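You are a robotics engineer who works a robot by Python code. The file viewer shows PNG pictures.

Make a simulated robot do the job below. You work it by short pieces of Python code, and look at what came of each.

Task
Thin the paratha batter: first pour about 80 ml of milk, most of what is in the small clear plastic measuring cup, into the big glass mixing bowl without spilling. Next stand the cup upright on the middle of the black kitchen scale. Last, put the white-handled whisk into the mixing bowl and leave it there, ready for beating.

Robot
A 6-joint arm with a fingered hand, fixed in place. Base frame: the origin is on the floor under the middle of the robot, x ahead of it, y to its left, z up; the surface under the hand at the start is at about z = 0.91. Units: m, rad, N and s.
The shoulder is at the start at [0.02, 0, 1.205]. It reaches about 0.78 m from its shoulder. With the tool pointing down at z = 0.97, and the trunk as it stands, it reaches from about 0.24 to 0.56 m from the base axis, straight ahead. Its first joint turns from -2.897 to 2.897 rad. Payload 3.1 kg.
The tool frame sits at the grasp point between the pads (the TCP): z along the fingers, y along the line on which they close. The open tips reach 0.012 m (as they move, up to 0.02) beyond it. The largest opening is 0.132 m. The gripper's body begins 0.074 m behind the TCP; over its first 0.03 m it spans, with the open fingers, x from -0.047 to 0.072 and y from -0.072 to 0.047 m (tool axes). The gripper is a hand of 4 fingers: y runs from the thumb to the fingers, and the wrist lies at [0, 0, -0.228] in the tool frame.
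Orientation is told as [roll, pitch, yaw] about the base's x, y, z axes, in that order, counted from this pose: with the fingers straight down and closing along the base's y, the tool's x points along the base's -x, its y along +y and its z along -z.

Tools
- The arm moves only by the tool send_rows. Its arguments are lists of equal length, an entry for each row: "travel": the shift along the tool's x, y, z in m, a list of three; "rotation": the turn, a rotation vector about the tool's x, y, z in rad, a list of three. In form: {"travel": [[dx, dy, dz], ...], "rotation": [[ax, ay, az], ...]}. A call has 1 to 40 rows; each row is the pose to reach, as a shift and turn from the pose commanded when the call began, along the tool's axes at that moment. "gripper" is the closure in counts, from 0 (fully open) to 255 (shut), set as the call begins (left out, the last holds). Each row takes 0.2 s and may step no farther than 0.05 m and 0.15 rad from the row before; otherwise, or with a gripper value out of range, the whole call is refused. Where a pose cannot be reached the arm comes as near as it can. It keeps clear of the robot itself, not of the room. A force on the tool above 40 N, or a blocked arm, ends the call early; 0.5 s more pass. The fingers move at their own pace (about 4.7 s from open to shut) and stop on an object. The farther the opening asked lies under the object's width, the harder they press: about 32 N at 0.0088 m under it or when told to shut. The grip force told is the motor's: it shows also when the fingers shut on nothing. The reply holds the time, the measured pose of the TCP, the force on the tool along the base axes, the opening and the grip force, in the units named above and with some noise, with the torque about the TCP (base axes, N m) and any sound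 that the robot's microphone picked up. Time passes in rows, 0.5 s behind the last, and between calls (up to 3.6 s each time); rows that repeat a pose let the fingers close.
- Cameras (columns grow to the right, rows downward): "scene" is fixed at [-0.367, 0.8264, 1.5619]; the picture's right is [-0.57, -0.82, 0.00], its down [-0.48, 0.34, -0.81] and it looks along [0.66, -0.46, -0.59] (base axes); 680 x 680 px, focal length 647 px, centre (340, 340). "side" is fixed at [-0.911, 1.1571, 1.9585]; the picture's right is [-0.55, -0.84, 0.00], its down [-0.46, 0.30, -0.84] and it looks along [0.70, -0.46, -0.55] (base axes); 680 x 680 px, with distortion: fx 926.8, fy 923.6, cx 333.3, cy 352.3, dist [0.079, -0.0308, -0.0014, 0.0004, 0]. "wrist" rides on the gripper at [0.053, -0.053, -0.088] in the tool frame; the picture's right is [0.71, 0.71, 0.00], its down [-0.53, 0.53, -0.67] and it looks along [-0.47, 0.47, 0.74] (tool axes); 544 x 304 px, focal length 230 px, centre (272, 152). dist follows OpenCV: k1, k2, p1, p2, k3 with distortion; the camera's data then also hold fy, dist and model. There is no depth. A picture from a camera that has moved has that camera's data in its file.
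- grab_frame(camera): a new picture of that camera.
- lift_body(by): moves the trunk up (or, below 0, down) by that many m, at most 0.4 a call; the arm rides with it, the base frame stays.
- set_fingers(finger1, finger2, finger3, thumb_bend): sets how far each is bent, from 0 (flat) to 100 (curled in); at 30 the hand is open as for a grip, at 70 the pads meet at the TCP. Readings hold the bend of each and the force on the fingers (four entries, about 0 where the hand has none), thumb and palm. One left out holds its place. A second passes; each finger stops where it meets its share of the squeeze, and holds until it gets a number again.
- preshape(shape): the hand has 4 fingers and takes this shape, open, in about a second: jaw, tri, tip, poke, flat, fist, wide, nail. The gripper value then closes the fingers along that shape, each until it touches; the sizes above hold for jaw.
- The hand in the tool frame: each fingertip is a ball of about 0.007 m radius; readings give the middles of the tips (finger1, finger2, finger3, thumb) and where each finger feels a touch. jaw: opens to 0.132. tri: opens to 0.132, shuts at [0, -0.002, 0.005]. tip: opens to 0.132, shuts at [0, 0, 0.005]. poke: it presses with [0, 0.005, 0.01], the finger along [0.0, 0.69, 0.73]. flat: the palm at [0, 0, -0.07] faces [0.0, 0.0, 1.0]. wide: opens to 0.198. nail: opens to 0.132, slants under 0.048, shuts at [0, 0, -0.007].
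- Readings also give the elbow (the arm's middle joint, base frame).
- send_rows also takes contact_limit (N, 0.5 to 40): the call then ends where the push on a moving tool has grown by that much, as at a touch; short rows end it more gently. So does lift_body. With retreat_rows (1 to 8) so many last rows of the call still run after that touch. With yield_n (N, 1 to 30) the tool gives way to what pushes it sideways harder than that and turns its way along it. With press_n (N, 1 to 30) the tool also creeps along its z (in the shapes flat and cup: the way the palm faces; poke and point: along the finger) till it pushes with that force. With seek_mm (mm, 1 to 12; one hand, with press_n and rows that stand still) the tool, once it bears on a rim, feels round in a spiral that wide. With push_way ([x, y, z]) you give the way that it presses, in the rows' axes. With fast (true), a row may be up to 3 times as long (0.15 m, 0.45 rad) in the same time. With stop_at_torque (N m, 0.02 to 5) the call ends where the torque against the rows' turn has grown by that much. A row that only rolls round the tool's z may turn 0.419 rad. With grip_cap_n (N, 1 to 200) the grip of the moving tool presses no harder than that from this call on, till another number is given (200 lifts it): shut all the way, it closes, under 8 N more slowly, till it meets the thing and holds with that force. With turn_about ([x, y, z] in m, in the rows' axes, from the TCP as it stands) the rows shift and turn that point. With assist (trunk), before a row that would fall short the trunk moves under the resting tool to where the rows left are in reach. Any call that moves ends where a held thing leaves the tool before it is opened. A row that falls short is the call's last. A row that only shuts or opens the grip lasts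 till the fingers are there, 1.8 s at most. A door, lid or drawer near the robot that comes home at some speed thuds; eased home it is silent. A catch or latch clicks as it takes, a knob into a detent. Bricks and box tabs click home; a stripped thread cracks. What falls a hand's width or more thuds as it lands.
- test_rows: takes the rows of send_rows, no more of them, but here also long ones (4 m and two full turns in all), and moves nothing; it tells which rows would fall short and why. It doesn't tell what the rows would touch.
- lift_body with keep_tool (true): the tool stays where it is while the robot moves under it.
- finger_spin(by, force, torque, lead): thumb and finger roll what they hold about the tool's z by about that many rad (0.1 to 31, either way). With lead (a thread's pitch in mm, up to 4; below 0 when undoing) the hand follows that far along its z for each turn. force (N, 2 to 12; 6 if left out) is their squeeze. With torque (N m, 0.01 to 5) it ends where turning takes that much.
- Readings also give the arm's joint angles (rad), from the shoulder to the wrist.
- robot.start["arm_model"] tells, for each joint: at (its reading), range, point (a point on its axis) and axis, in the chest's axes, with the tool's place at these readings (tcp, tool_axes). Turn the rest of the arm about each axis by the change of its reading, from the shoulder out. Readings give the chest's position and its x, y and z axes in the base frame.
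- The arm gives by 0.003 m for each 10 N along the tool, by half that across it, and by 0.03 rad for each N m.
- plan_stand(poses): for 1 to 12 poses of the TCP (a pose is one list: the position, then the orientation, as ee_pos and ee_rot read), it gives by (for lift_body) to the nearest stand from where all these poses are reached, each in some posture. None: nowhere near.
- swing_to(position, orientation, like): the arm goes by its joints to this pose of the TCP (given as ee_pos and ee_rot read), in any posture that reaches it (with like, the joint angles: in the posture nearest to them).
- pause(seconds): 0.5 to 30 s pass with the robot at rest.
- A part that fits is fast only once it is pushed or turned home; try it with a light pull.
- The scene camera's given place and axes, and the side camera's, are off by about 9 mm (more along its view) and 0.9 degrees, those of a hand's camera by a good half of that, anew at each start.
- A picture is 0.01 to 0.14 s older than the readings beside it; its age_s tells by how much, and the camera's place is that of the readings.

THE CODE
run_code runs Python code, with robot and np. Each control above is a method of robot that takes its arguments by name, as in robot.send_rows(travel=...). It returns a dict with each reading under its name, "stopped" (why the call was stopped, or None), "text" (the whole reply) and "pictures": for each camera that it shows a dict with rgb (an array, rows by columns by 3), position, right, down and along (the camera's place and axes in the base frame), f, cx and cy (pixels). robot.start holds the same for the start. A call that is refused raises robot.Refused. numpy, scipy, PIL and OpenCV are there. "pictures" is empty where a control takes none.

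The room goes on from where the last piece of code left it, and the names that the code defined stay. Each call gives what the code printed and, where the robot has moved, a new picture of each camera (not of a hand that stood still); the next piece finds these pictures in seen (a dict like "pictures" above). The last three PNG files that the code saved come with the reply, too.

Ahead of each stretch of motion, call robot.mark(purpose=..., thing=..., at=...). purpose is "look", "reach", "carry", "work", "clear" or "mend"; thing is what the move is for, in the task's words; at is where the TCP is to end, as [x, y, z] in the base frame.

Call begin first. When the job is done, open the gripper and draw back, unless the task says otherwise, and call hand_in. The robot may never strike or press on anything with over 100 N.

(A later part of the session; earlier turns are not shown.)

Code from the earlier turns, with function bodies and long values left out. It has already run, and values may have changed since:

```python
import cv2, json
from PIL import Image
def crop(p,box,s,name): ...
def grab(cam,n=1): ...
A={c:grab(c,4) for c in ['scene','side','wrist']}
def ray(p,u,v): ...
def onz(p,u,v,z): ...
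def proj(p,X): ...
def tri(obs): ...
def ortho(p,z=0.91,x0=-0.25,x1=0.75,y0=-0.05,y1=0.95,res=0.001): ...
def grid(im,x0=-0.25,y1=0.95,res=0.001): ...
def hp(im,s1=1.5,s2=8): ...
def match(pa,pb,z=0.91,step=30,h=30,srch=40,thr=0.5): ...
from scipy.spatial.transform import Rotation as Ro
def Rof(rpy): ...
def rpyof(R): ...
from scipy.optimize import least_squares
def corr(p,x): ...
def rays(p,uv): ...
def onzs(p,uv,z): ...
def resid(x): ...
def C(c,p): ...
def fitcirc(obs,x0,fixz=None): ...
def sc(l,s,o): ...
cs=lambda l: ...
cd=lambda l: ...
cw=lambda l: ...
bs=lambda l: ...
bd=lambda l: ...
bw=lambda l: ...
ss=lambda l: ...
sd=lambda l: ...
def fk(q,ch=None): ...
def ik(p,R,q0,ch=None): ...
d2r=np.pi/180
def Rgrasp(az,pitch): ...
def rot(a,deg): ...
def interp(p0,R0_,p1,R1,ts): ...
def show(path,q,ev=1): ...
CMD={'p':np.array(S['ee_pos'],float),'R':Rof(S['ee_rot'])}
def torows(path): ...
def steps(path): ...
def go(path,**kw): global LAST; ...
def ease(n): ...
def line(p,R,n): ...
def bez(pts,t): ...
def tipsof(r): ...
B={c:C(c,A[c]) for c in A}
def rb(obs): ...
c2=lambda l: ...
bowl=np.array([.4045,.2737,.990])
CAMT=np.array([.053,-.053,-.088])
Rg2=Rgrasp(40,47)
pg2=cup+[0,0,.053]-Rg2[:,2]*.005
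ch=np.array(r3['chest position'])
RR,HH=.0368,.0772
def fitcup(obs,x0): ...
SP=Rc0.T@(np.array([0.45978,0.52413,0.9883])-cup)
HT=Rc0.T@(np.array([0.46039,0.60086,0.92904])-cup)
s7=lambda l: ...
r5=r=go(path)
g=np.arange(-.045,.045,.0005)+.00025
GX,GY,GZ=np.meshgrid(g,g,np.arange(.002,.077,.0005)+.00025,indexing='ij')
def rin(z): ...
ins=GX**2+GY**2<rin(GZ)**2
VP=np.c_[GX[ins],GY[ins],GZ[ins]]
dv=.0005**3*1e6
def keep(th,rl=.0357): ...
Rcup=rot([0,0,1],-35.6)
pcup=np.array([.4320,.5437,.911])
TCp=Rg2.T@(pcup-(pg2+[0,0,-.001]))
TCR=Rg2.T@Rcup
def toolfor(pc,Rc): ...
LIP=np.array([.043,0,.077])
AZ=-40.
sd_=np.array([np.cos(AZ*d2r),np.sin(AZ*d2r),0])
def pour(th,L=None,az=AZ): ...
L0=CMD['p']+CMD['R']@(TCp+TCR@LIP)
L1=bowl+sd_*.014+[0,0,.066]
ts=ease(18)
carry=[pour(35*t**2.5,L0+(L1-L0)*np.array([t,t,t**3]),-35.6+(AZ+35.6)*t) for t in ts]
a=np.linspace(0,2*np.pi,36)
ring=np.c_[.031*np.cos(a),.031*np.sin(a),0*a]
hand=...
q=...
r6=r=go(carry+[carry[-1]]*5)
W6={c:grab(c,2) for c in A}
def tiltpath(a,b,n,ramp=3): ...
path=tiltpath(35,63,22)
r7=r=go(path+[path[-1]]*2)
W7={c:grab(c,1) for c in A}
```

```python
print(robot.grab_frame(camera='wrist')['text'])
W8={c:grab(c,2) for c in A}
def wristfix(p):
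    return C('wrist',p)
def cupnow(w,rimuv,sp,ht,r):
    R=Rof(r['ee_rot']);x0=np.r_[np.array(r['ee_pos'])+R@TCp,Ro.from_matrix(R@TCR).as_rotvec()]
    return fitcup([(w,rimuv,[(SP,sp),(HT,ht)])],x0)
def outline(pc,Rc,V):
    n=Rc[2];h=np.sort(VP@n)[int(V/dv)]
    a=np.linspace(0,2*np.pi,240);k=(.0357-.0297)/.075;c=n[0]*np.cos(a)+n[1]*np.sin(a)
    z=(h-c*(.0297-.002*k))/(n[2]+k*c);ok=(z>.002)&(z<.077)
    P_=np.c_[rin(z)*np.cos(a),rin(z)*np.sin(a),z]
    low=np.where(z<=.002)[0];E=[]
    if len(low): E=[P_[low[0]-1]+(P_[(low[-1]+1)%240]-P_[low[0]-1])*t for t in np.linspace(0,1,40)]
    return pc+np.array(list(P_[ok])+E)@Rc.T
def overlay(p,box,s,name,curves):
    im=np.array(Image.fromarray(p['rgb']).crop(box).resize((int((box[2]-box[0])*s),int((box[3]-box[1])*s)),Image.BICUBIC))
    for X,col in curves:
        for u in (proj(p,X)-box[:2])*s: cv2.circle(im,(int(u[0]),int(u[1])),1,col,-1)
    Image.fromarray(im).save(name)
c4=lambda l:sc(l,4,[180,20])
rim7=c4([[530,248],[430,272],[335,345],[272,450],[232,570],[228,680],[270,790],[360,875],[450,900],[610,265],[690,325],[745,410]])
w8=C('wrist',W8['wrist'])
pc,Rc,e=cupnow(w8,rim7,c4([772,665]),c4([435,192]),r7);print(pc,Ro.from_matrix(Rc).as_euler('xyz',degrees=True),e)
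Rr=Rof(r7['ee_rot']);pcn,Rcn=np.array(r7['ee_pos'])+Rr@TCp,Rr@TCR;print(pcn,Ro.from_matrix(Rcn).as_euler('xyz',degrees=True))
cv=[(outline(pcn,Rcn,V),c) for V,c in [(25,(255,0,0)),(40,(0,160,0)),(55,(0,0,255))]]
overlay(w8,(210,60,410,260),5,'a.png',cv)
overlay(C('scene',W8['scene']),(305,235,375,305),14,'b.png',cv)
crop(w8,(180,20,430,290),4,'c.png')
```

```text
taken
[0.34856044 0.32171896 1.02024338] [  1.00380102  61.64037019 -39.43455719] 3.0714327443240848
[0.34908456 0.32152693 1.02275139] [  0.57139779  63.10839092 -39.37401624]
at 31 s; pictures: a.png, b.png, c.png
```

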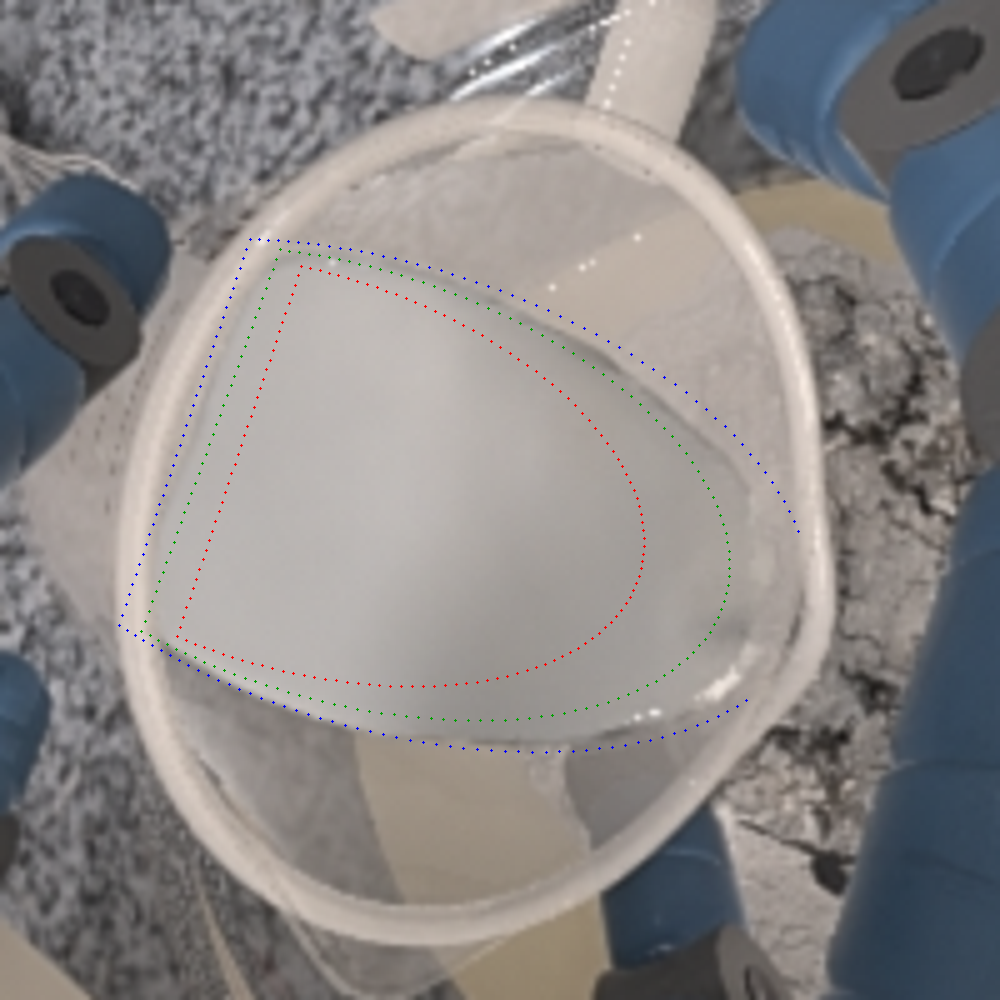

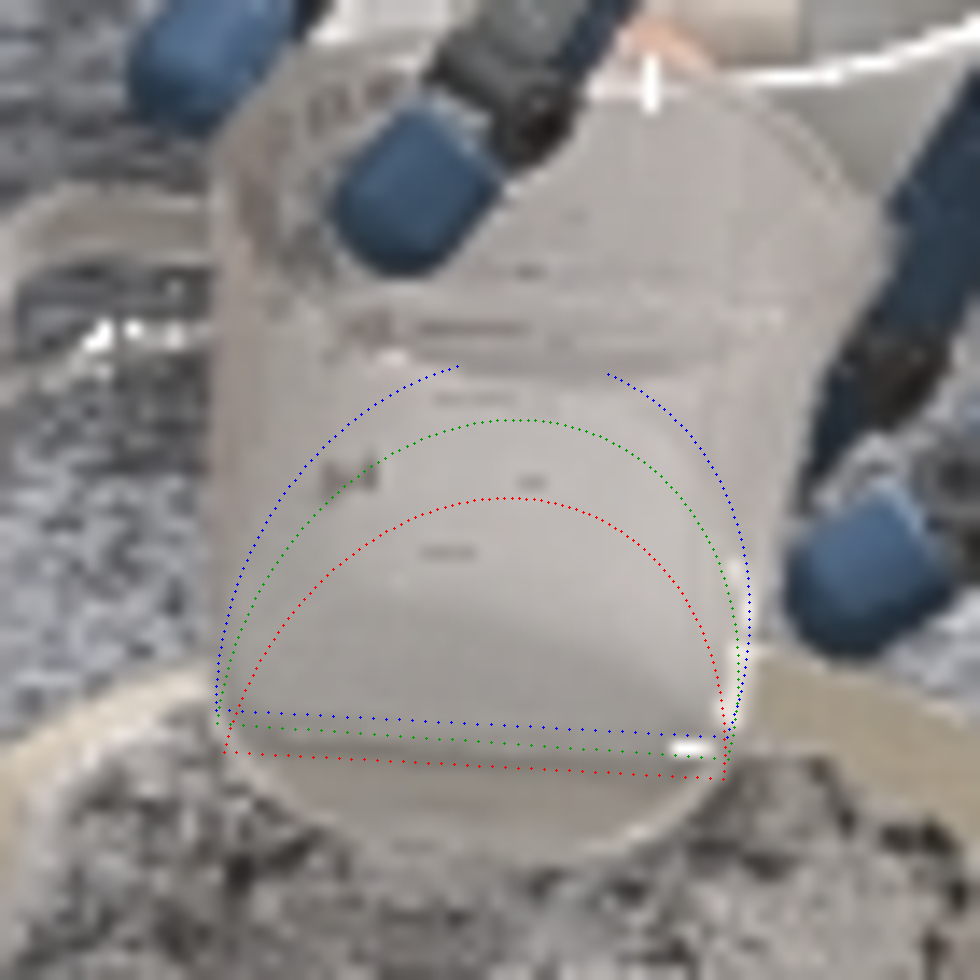

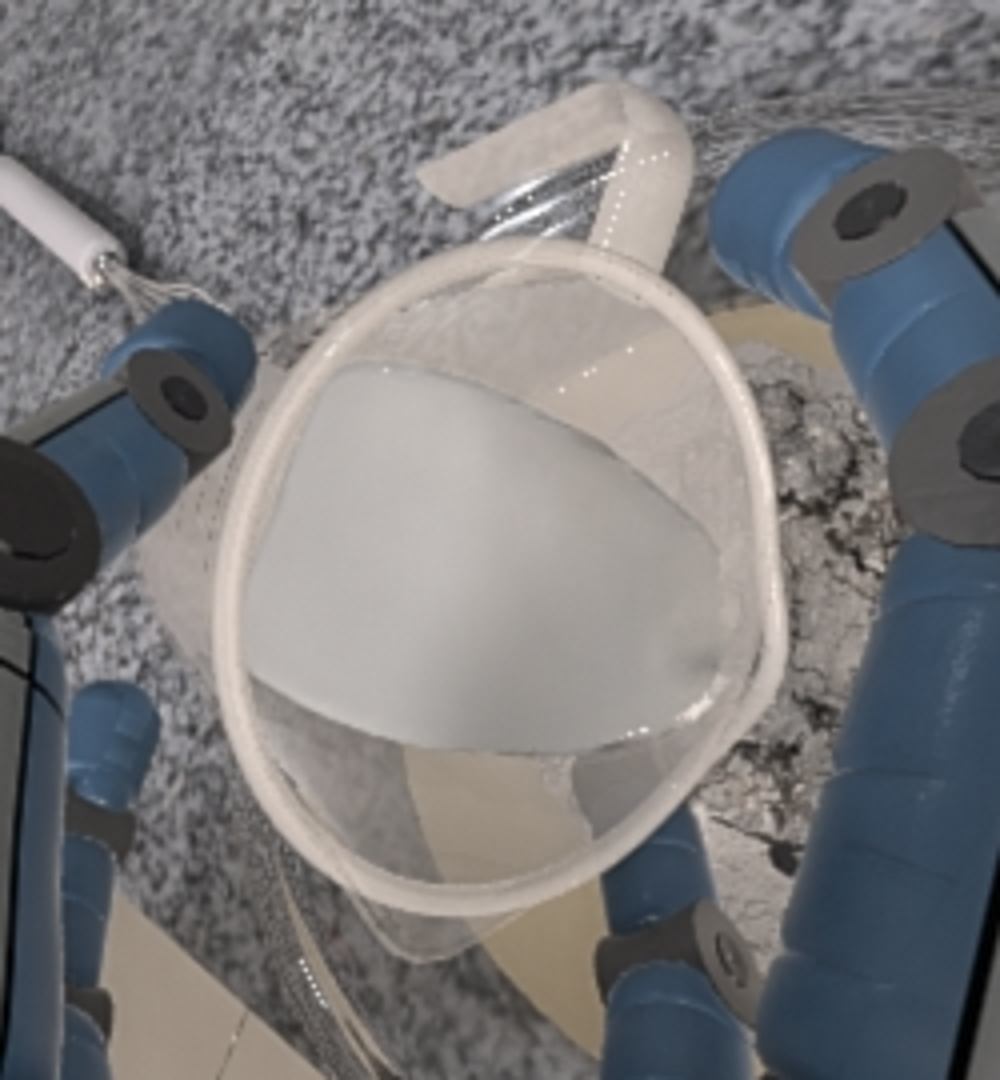

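```python
# camera in the tool frame, fixed
def camat(r):
    R=Rof(r['ee_rot']);p=dict(W6['wrist']);R6=Rof(r6['ee_rot'])
    p['position']=np.array(r['ee_pos'])+R@CAMT
    p['right']=R@np.array([.7071,.7071,0]);p['down']=R@np.array([-.5259,.5259,-.6685]);p['along']=R@np.array([-.4727,.4727,.7437])
    return C('wrist',p)
OBS=[(r5,np.array([[850,303],[900,332],[935,385],[946,450],[930,525],[890,580],[830,610],[770,615]])/3,0),
     (r6,np.array([[830,307],[900,332],[965,385],[1005,445],[1008,510],[960,595],[900,620],[830,628],[770,615]])/3,0),
     (r7,sc([[400,262],[500,300],[600,355],[700,440],[200,672],[300,708],[400,735],[500,745],[600,742]],5,[210,60]),1)]
def vol(n,h,r0,r1,z0=.002):
    z=np.linspace(z0,.077,400);z=(z[1:]+z[:-1])/2;r=r0+(z-.002)*(r1-r0)/.075
    s=max(np.hypot(n[0],n[1]),.02);d=np.clip((h-n[2]*z)/s/r,-1,1)
    return (r*r*(np.pi-np.arccos(d)+d*np.sqrt(1-d*d))).sum()*(z[1]-z[0])*1e6
def fitall(OBS):
    def parts(x):
        dR=Ro.from_rotvec(x[3:6]).as_matrix();res=[];Vs=[]
        for i,(r,uv,k) in enumerate(OBS):
            R=Rof(r['ee_rot']);Rc=R@TCR@dR;pc=np.array(r['ee_pos'])+R@(TCp+x[:3]);w=camat(r)
            X=(onzs(w,uv,pc[2]+x[8+i])-pc)@Rc
            res+=list((np.hypot(X[:,0],X[:,1])-(x[6]+(X[:,2]-.002)*(x[7]-x[6])/.075))/.0004)
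            Vs.append(vol(Rc[2],x[8+i],x[6],x[7]))
        d=rays(w,rim7)@Rc;o=(w['position']-pc)@Rc;X=o+d*((HH-o[2])/d[:,2])[:,None]
        res+=list((np.hypot(X[:,0],X[:,1])-.0372)/.0004)+list(x[:3]/.0015)+list(x[3:6]/.015)+[(Vs[0]-Vs[1])/1.5,(x[6]-.030)/.001,(x[7]-.036)/.001]
        return np.array(res),Vs
    s=least_squares(lambda x:parts(x)[0],np.r_[np.zeros(6),.03,.036,[.0357,.029,0,-.008,.01][:len(OBS)]],x_scale=.001)
    print(s.x.round(4),parts(s.x)[1],s.fun.round(1));return s.x
x=fitall(OBS)
n=(Rof(r7['ee_rot'])@TCR@Ro.from_rotvec(x[3:6]).as_matrix())[2];th0=np.degrees(np.arccos(n[2]));rl=(n[2]*.077-x[10])/np.hypot(n[0],n[1]);print(th0,rl)
for d in [6,7,7.5,8,9]:
    t=(th0+d)*d2r;print(63+d,vol([-np.sin(t),0,np.cos(t)],.077*np.cos(t)-rl*np.sin(t),x[6],x[7]))
```

```text
[ 0.0004  0.0002  0.0011  0.0182 -0.009  -0.      0.0303  0.0343  0.0368
  0.0288  0.0047] [np.float64(106.95098478074857), np.float64(102.328702530208), np.float64(55.807016505715055)] [ 1.5  1.4  0.8  0.2  1.   0.9 -1.3  0.2  0.5 -1.8 -3.3 -0.8 -1.2  0.7
 -0.6  0.7  1.2  0.3 -0.1 -0.   0.2 -0.  -1.1 -0.4 -0.2  0.8  0.8  0.6
 -0.  -1.6 -0.3  1.1  0.3 -0.5 -0.7  0.2 -0.9  0.4  0.3  0.1  0.7  1.2
 -0.6 -0.   3.1  0.3 -1.7]
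62.603773524041685 0.034580949859579754
69 35.93817735405359
70 32.95807477359494
70.5 31.504088094118305
71 30.074292973796677
72 27.287820173077552
at 31 s; pictures: none, as the robot has not moved
```

```python
path=tiltpath(63,71,7,2)
robot.mark(purpose='work',thing='pour milk from the measuring cup into the big glass mixing bowl',at=path[-1][0].tolist())
r=go(path)
r9=r=robot.pause(seconds=2.5);print(r['text'])
W9={c:grab(c,1) for c in A}
Rr=Rof(r['ee_rot']);pcn,Rcn=np.array(r['ee_pos'])+Rr@TCp,Rr@TCR
cv=[(outline(pcn,Rcn,V),c) for V,c in [(15,(255,0,0)),(24,(0,160,0)),(35,(0,0,255))]]
overlay(C('wrist',W9['wrist']),(210,60,410,260),5,'a.png',cv)
overlay(C('scene',W9['scene']),(305,235,375,305),14,'b.png',cv)
```

```text
time: 32.4
ee_pos: [0.387, 0.288, 1.0617]
ee_rot: [-1.165, 0.05, -3.048]
force: [0.5, -0.3, -0.5]
ft_torque: [0.0, 0.01, 0.0]
opening: 0.0506
gripper_force: 6.4
shape: fingers
bend: [39.0, 43.0, 39.0, 64.0]
finger forces: [0.0, 6.7, 0.0, 0.0, 5.9, 0.0]
fingertips: [[0.0581, 0.0001, 0.0055], [-0.0004, 0.0501, 0.0093], [-0.0581, -0.0001, 0.005], [-0.0001, -0.0288, 0.0103]]
touch: [-, [0.0001, 0.0448, 0.0102], -, [-0.0001, -0.0249, 0.0087]]
joint angles: [-0.201, 0.473, 0.0, 1.772, 1.319, 1.223, 0.911]
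elbow: [0.1732, 0.0294, 1.2941]
joints allow a turn about the tool's z of: [2.094, -3.84]
trunk travel left (down, up): [-0.189, 0.196]
chest position: [0.0016, 0.0007, 1.0648]
chest axes: [[1.0, 0.0, -0.0012], [0.0, 1.0, -0.0011], [0.0012, 0.0011, 1.0]]
err [ 0.0014 -0.      0.0006] [0.005 0.001 0.003]
time: 35.0
ee_pos: [0.3869, 0.288, 1.0618]
ee_rot: [-1.164, 0.052, -3.049]
force: [0.3, -0.5, -0.5]
mean force: [0.12, 0.31, -0.67]
ft_torque: [-0.03, 0.01, -0.01]
opening: 0.0506
gripper_force: 6.1
shape: fingers
bend: [39.0, 43.0, 39.0, 64.0]
finger forces: [0.0, 6.7, 0.0, 0.0, 6.0, 0.0]
fingertips: [[0.0581, 0.0001, 0.0055], [-0.0004, 0.0501, 0.0093], [-0.0581, -0.0001, 0.005], [-0.0001, -0.0288, 0.0103]]
touch: [-, [0.0007, 0.0456, 0.0095], -, [0.0, -0.0243, 0.0087]]
joint angles: [-0.201, 0.473, 0.0, 1.772, 1.321, 1.223, 0.911]
elbow: [0.1732, 0.0294, 1.2941]
trunk travel left (down, up): [-0.189, 0.196]
chest position: [0.0015, 0.0008, 1.0648]
chest axes: [[1.0, 0.0, -0.0012], [0.0, 1.0, -0.0011], [0.0012, 0.0011, 1.0]]
at 35 s; pictures: scene, wrist, side, a.png, b.png
```

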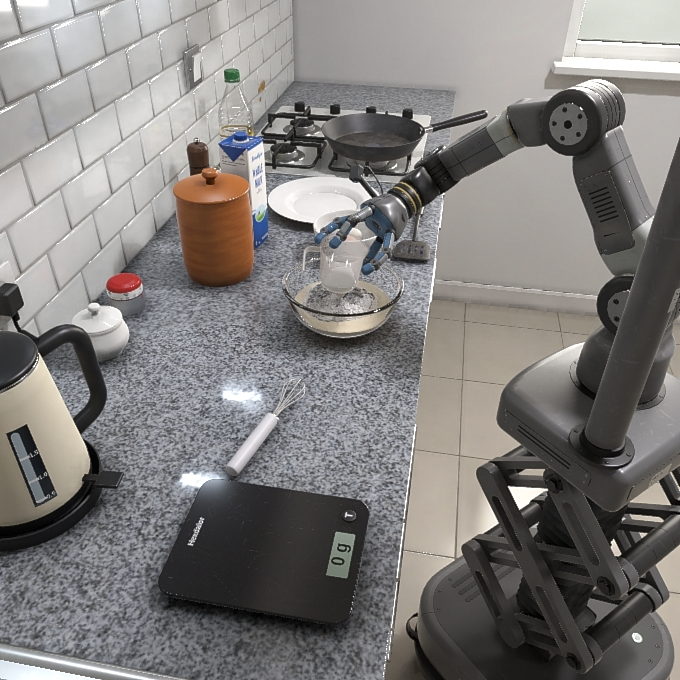

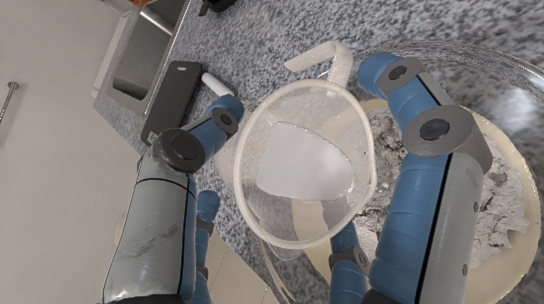

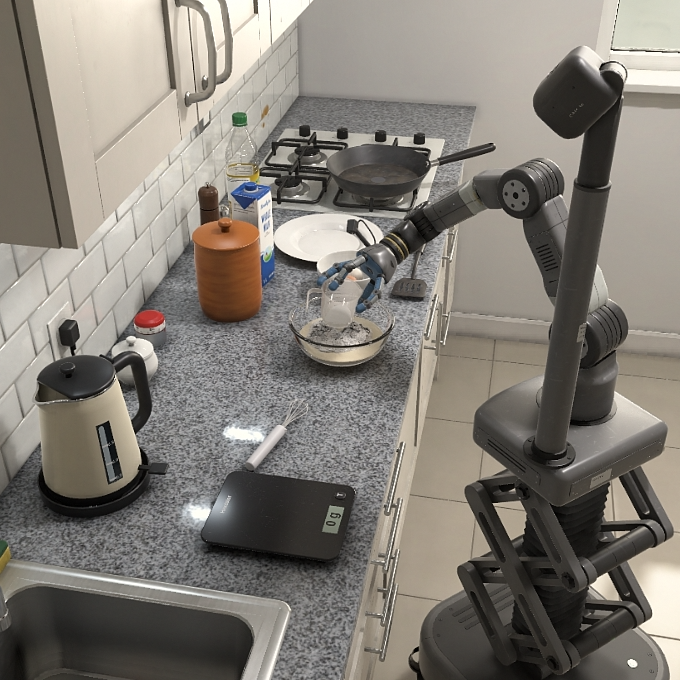

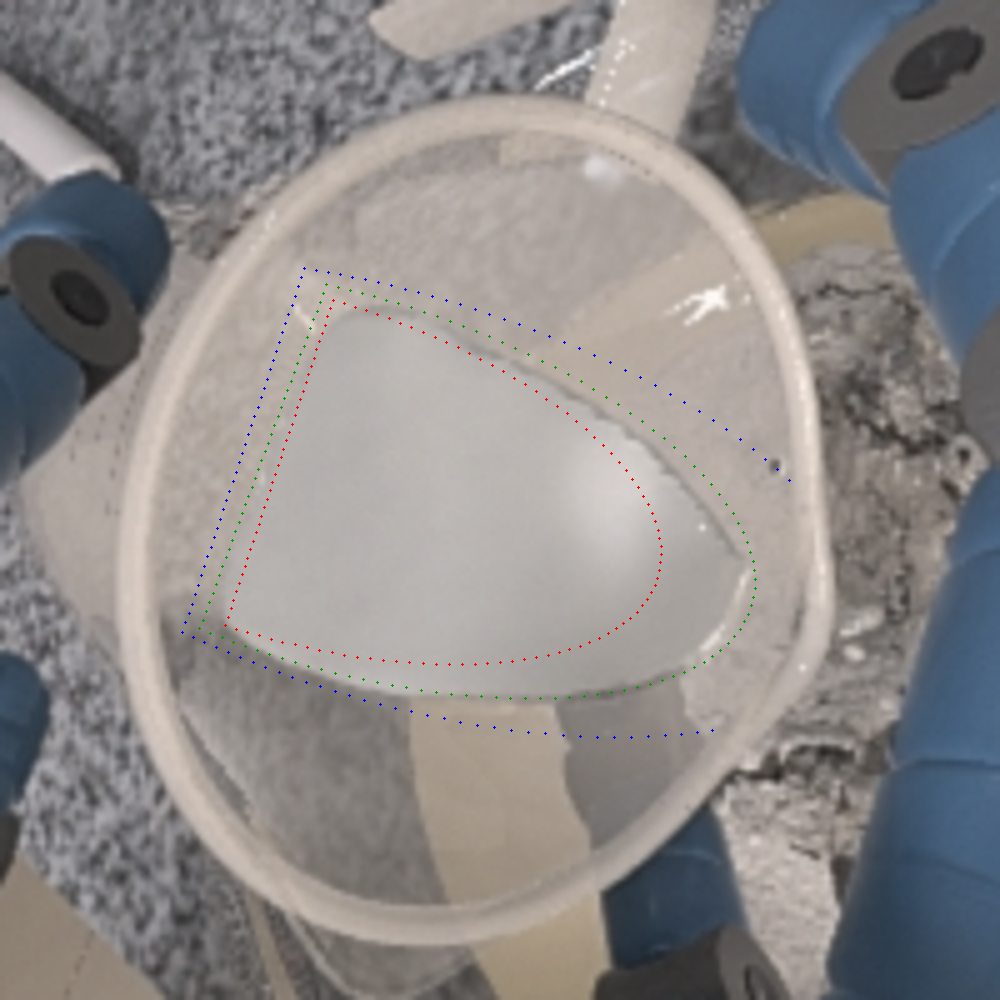

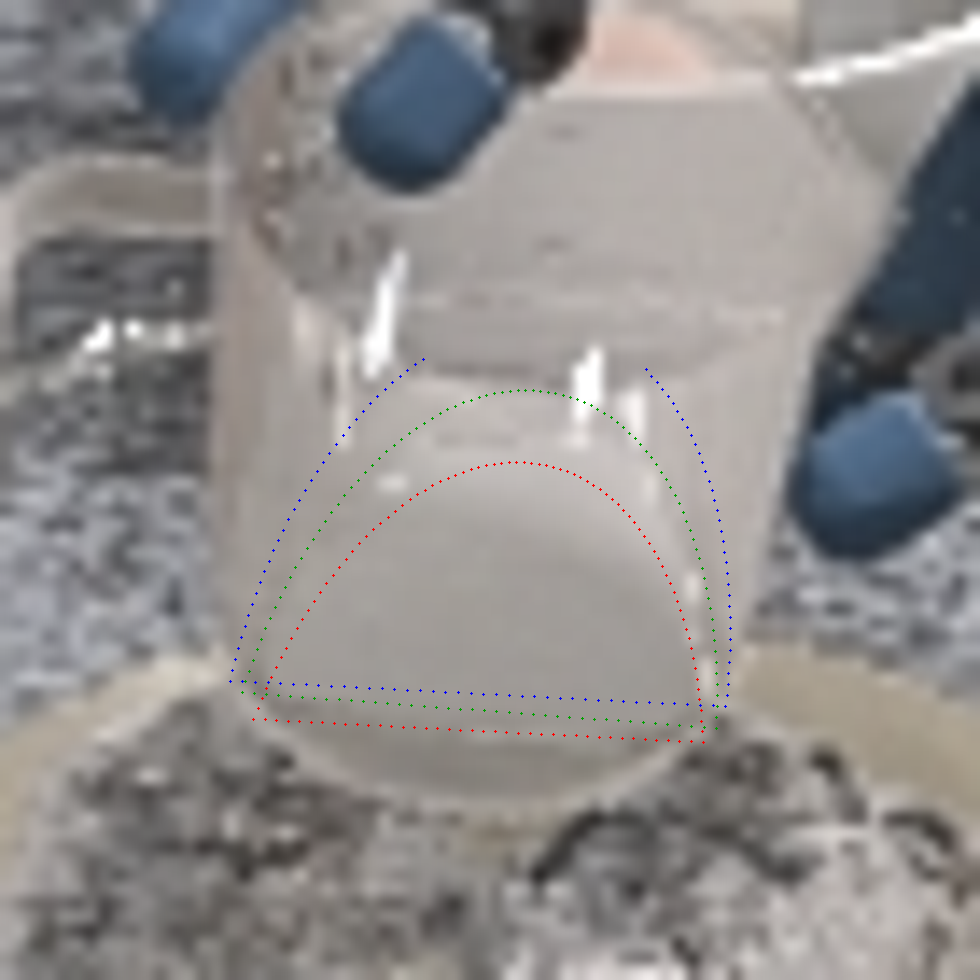

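```python
Tt=tri([(B['scene'],*ss([752,596])),(B['side'],*sd([801,574])),(B['wrist'],1603/3,38/3)])[0]
lg=tri([(B['scene'],*ss([203,652])),(B['side'],*sd([230,620])),(B['wrist'],1497/3,319/3)])[0];print(Tt,lg)
Ks=[]
for c,f,pts in [('scene',ss,[[[270,466],[780,538]],[[823,590],[760,930]],[[690,980],[110,878]],[[72,820],[218,495]]]),('side',sd,[[[290,456],[840,526]],[[876,575],[797,860]],[[730,897],[145,808]],[[107,765],[232,485]]])]:
    Ls=[np.cross(*np.c_[onzs(B[c],f(l),lg[2])[:,:2],[1,1]]) for l in pts]
    K=np.array([np.cross(Ls[i],Ls[(i+1)%4]) for i in range(4)]);Ks.append((K[:,:2]/K[:,2:]).mean(0))
SC=np.mean(Ks,0);scale=np.r_[SC+[.003,.003],lg[2]];print(SC,scale)
# right the cup over the bowl, flowing into the carry
p1,R1=pour(25);c1=p1+R1@TCp;print(c1)
cend=scale+[0,0,.012]
back=[pour(t) for t in [69,65,59,52,45,38,31.5,25]]
n=21;tt=np.arange(1,n+1)/n;ts=ease(n);over=[]
for u,t in zip(tt,ts):
    th=25*max(0,1-u*n/8)**2
    pc_=bez([c1,c1+(cend-c1)*[.3,.3,0]+[0,0,.005],cend+[.02,-.02,.075],cend],t)
    over.append(toolfor(pc_,rot([0,0,1],AZ+(2-AZ)*t)@rot([0,1,0],th)))
path=back+over;print(steps(path));q=np.array(r9['joint angles'])
for p,R in path[5::2]:
    q,e=ik(p,R,q,ch);bt=p+(TCp+ring@TCR.T)@R.T;dd=np.linalg.norm(bt[:,:2]-bowl[:2],axis=1)
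    print(p.round(3),q.round(2),round(e,4),'cup low',bt[:,2].min().round(3),'r',dd.min().round(3),dd.max().round(3),'hand low',((p+hand@R.T)[:,2].min()-.009).round(3))
    assert e<1e-3 and (dd.min()>.125 or dd.max()<.095 or bt[:,2].min()>1.001)
t=robot.test_rows(**torows(path))['text'];print(t);assert 'every row' in t
robot.mark(purpose='carry',thing='measuring cup to the middle of the black kitchen scale',at=path[-1][0].tolist())
r10=r=go(path)
W10={c:grab(c,2) for c in A}
crop(W10['wrist'],(0,0,544,304),3,'a.png')
crop(W10['scene'],(150,400,390,640),4,'b.png')
crop(W10['scene'],(240,230,440,390),5,'c.png')
```

```text
[0.02894739 0.52592618 0.93130728] [0.11265275 0.68980494 0.93046616]
[0.04835074 0.62694981] [0.05135074 0.62994981 0.93046616]
[0.36044261 0.31066854 1.01410117]
(np.float64(0.04130357049232085), 0.12217304763960324)
[0.372 0.299 1.068] [-0.42  0.2   0.    1.89  1.01  0.75  0.95] 0.0 cup low 0.998 r 0.043 0.092 hand low 1.022
[0.37  0.301 1.069] [-0.52  0.13  0.    1.93  0.77  0.56  1.08] 0.0 cup low 1.001 r 0.029 0.086 hand low 1.025
[0.356 0.314 1.071] [-0.68  0.08  0.    1.97  0.39  0.41  1.4 ] 0.0 cup low 1.007 r 0.037 0.097 hand low 1.022
[0.33  0.34  1.072] [-0.85  0.07  0.    1.99 -0.08  0.36  1.84] 0.0 cup low 1.012 r 0.065 0.126 hand low 1.021
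[0.29  0.378 1.072] [-1.03  0.09  0.    1.97 -0.45  0.38  2.21] 0.0 cup low 1.015 r 0.115 0.177 hand low 1.02
[0.24  0.429 1.07 ] [-1.21  0.16  0.    1.89 -0.59  0.44  2.38] 0.0 cup low 1.015 r 0.185 0.247 hand low 1.018
[0.182 0.487 1.066] [-1.37  0.28  0.    1.75 -0.62  0.49  2.44] 0.0 cup low 1.01 r 0.267 0.329 hand low 1.014
[0.127 0.542 1.056] [-1.49  0.43  0.    1.56 -0.59  0.52  2.41] 0.0 cup low 1.001 r 0.346 0.408 hand low 1.004
[0.084 0.586 1.042] [-1.56  0.58  0.    1.37 -0.53  0.54  2.33] 0.0 cup low 0.986 r 0.408 0.47 hand low 0.989
[0.057 0.612 1.024] [-1.59  0.69  0.    1.26 -0.47  0.52  2.23] 0.0 cup low 0.969 r 0.447 0.509 hand low 0.972
[0.045 0.625 1.009] [-1.6   0.74  0.    1.21 -0.42  0.49  2.15] 0.0 cup low 0.953 r 0.465 0.527 hand low 0.957
[0.041 0.628 0.999] [-1.6   0.77  0.    1.21 -0.39  0.46  2.1 ] 0.0 cup low 0.944 r 0.47 0.532 hand low 0.947
every row is in reach
fingertips at the last pose, as now bent (base frame): [[0.05, 0.672, 1.034], [0.09, 0.624, 0.99], [0.032, 0.59, 0.954], [0.013, 0.641, 0.99]]
time: 45.3
ee_pos: [0.0397, 0.627, 0.9996]
ee_rot: [0.0, 0.751, -1.789]
force: [0.4, -0.6, -0.4]
ft_torque: [0.0, 0.04, -0.02]
opening: 0.0506
gripper_force: 6.2
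shape: fingers
bend: [39.0, 43.0, 39.0, 64.0]
finger forces: [0.1, 6.3, 0.0, 0.0, 6.1, 0.0]
fingertips: [[0.0581, 0.0001, 0.0055], [-0.0004, 0.0501, 0.0093], [-0.0581, -0.0001, 0.005], [-0.0001, -0.0288, 0.0103]]
touch: [-, [-0.0007, 0.0457, 0.0105], -, [-0.0007, -0.0256, 0.0085]]
joint angles: [-1.602, 0.75, 0.0, 1.229, -0.394, 0.456, 2.112]
elbow: [0.0135, 0.2124, 1.2433]
joints allow a turn about the tool's z of: [0.873, -5.061]
trunk travel left (down, up): [-0.189, 0.196]
chest position: [0.0005, 0.0029, 1.0653]
chest axes: [[1.0, 0.0, -0.0001], [0.0, 1.0, -0.0022], [0.0001, 0.0022, 1.0]]
err [-0.001  -0.0014  0.0015] [ 0.    -0.    -0.002]
at 46 s; pictures: scene, wrist, side, a.png, b.png, c.png
```

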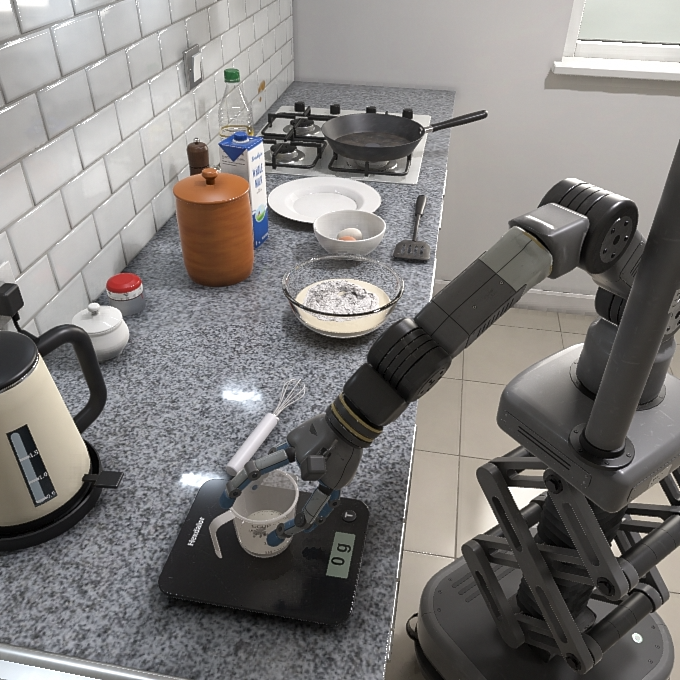

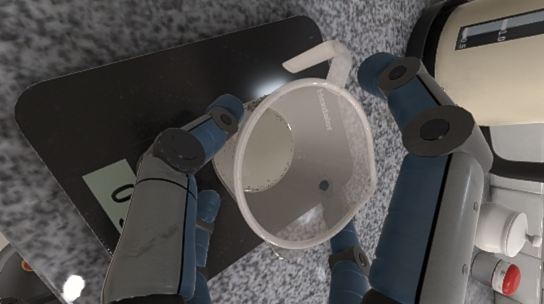

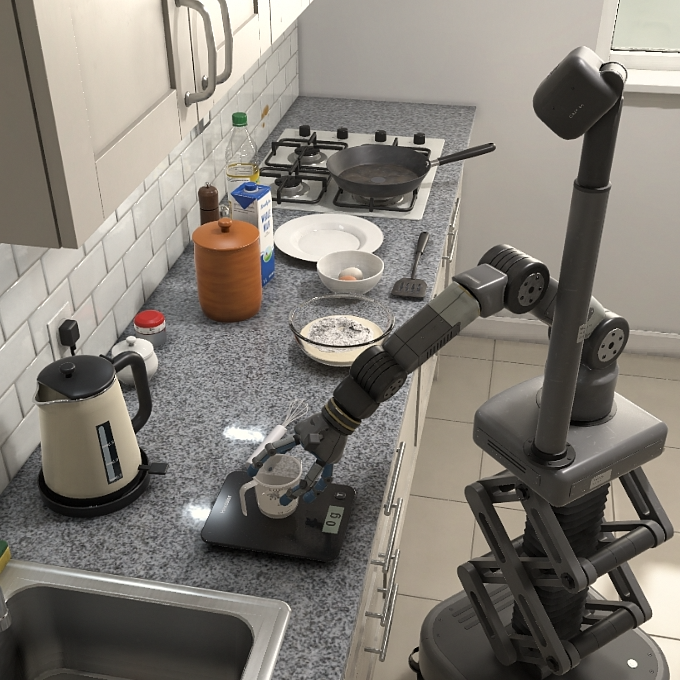

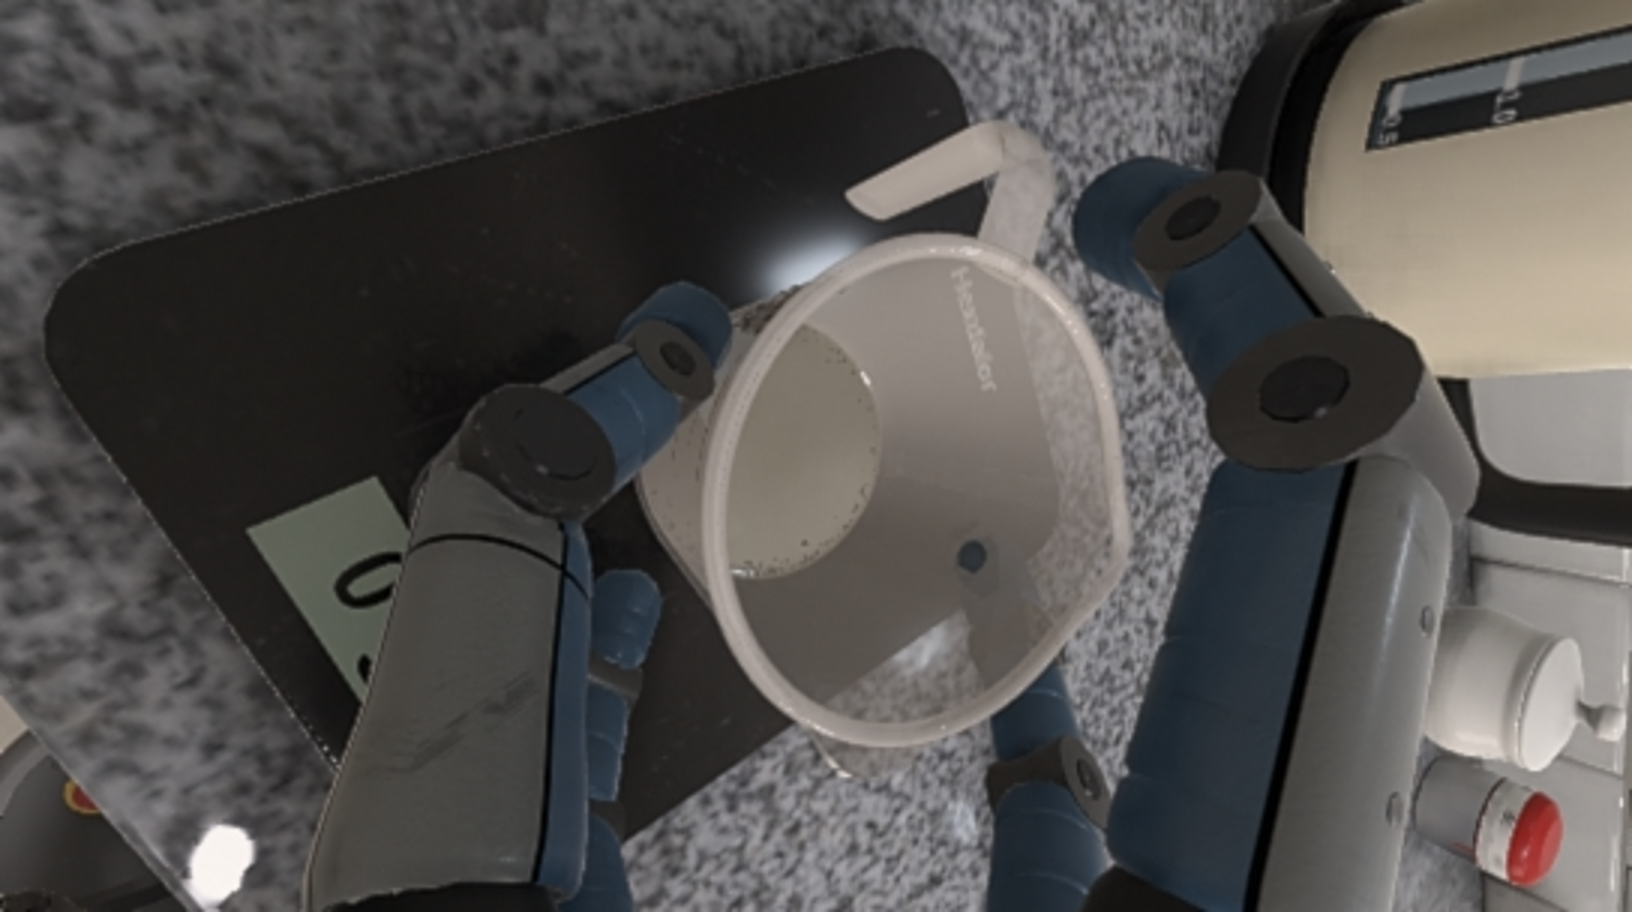

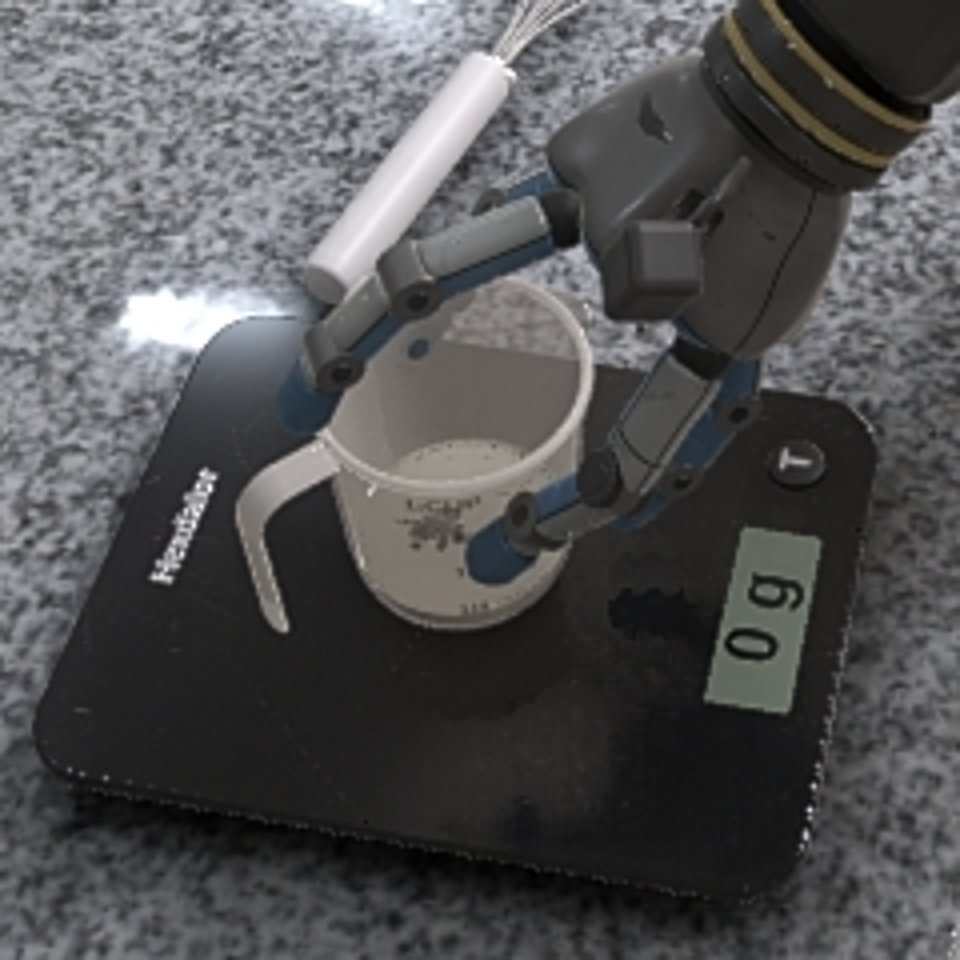

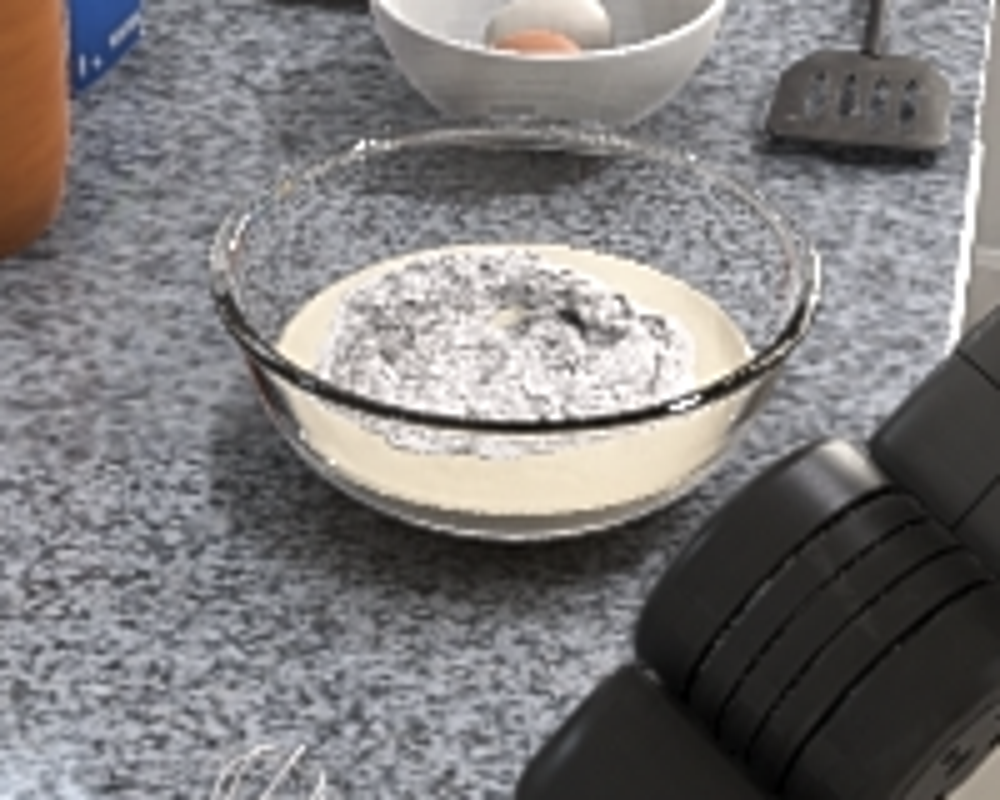

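```python
def levelfit(r,uv):
    R=Rof(r['ee_rot']);Rc=R@TCR;pc=np.array(r['ee_pos'])+R@TCp;w=camat(r)
    def f(h):
        X=(onzs(w,uv,pc[2]+h[0])-pc)@Rc;return np.hypot(X[:,0],X[:,1])-rin(X[:,2])
    h=least_squares(f,[.02],x_scale=.001,gtol=1e-14).x[0];return h,vol([0,0,1],h,.0297,.0357)
a0=levelfit(r5,OBS[0][1]);a1=levelfit(r10,np.array([[815,330],[850,360],[875,405],[881,450],[868,505],[835,550],[795,573],[750,578]])/3);print(a0,a1)
assert 68<a0[1]-a1[1]<95
p0=CMD['p'].copy();path=[(p0-[0,0,d],CMD['R']) for d in [.003,.006,.008,.0095,.011,.012,.013,.014,.015,.016,.017]]
robot.mark(purpose='carry',thing='measuring cup to the middle of the black kitchen scale',at=(p0-[0,0,.013]).tolist())
r11=r=go(path,contact_limit=1.5);print(r['stopped'])
crop(grab('scene'),(150,400,390,640),4,'b.png')
```

```text
(np.float64(0.03638940803089523), np.float64(104.4020827731721)) (np.float64(0.013123674002752992), np.float64(31.75813662964729))
time: 48.1
ee_pos: [0.0387, 0.6286, 0.9858]
ee_rot: [-0.001, 0.753, -1.789]
force: [0.3, 0.1, 1.2]
ft_torque: [0.01, -0.02, -0.01]
opening: 0.0506
gripper_force: 6.1
shape: fingers
bend: [39.0, 43.0, 39.0, 64.0]
finger forces: [0.1, 6.1, 0.1, 0.1, 6.2, 0.1]
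fingertips: [[0.0581, 0.0001, 0.0055], [-0.0004, 0.0501, 0.0093], [-0.0581, -0.0001, 0.005], [-0.0001, -0.0288, 0.0103]]
touch: [-, [0.0, 0.0459, 0.01], -, [0.0004, -0.0257, 0.0095]]
joint angles: [-1.6, 0.768, 0.0, 1.248, -0.424, 0.421, 2.143]
elbow: [0.0152, 0.2157, 1.2422]
joints allow a turn about the tool's z of: [0.873, -5.061]
trunk travel left (down, up): [-0.19, 0.196]
chest position: [0.0004, 0.0027, 1.0653]
chest axes: [[1.0, 0.0, 0.0], [0.0, 1.0, -0.002], [0.0, 0.002, 1.0]]
stopped in row 9: the force on the tool changed by as much as was asked; the commanded pose now lies on the row's line, as far along as the tool got
err [-0.002   0.0002  0.0047] [ 0.003  0.    -0.001]
stopped in row 9: the force on the tool changed by as much as was asked; the commanded pose now lies on the row's line, as far along as the tool got
at 48 s; pictures: scene, wrist, side, b.png
```

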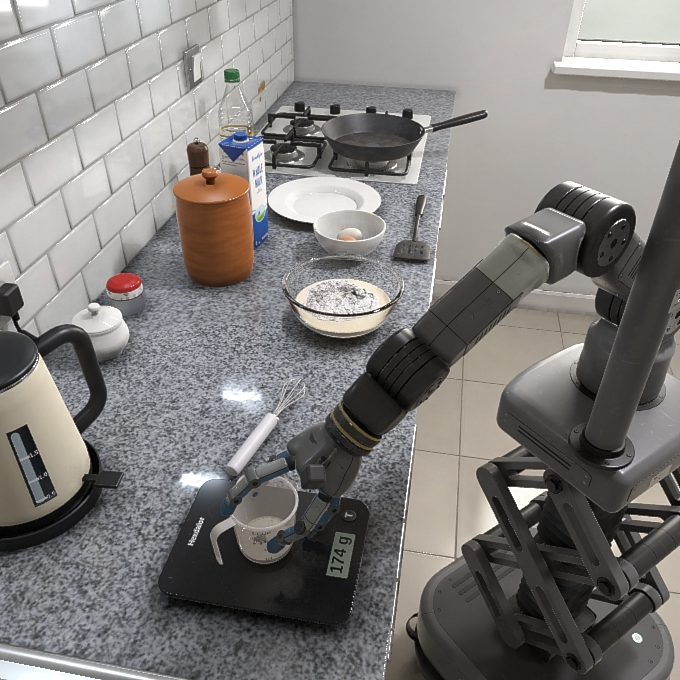

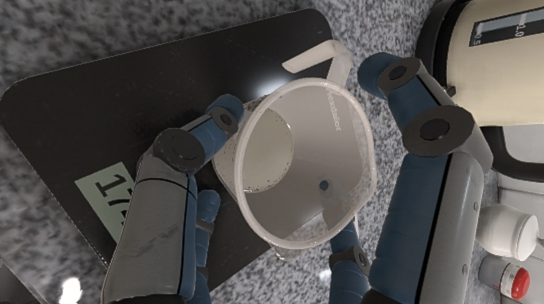

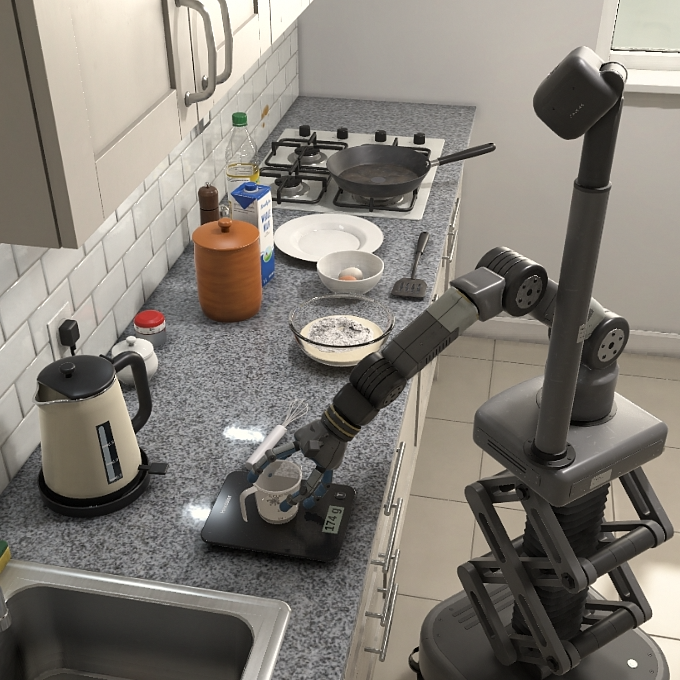

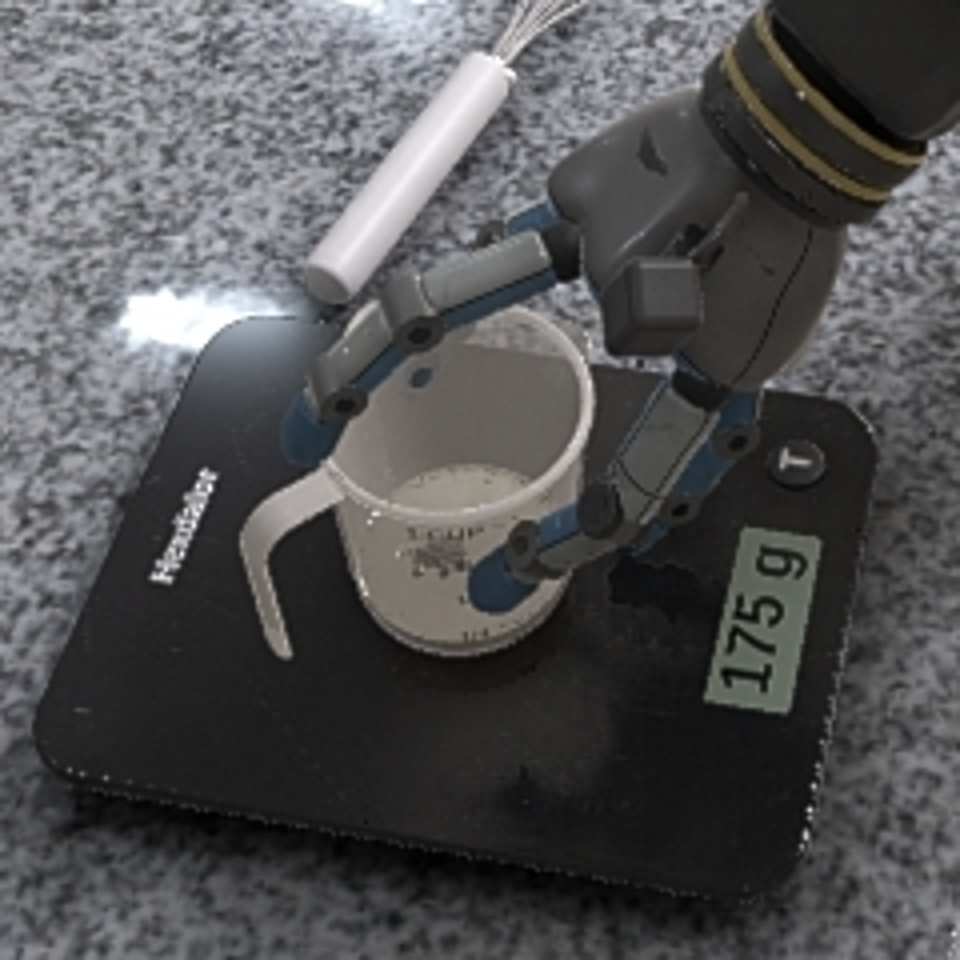

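```python
W11={c:grab(c,4) for c in A}
def enh(p,box,s,name,lo=40,hi=190):
    q=dict(p);q['rgb']=np.clip((p['rgb'].astype(float)-lo)*255/(hi-lo),0,255).astype(np.uint8);crop(q,box,s,name)
enh(W11['wrist'],(205,85,325,205),8,'a.png',60,170)
enh(W11['scene'],(222,480,312,570),11,'b.png',30,180)
enh(W11['side'],(245,460,315,530),14,'c.png',30,190)
```

```text
at 53 s; pictures: a.png, b.png, c.png
```

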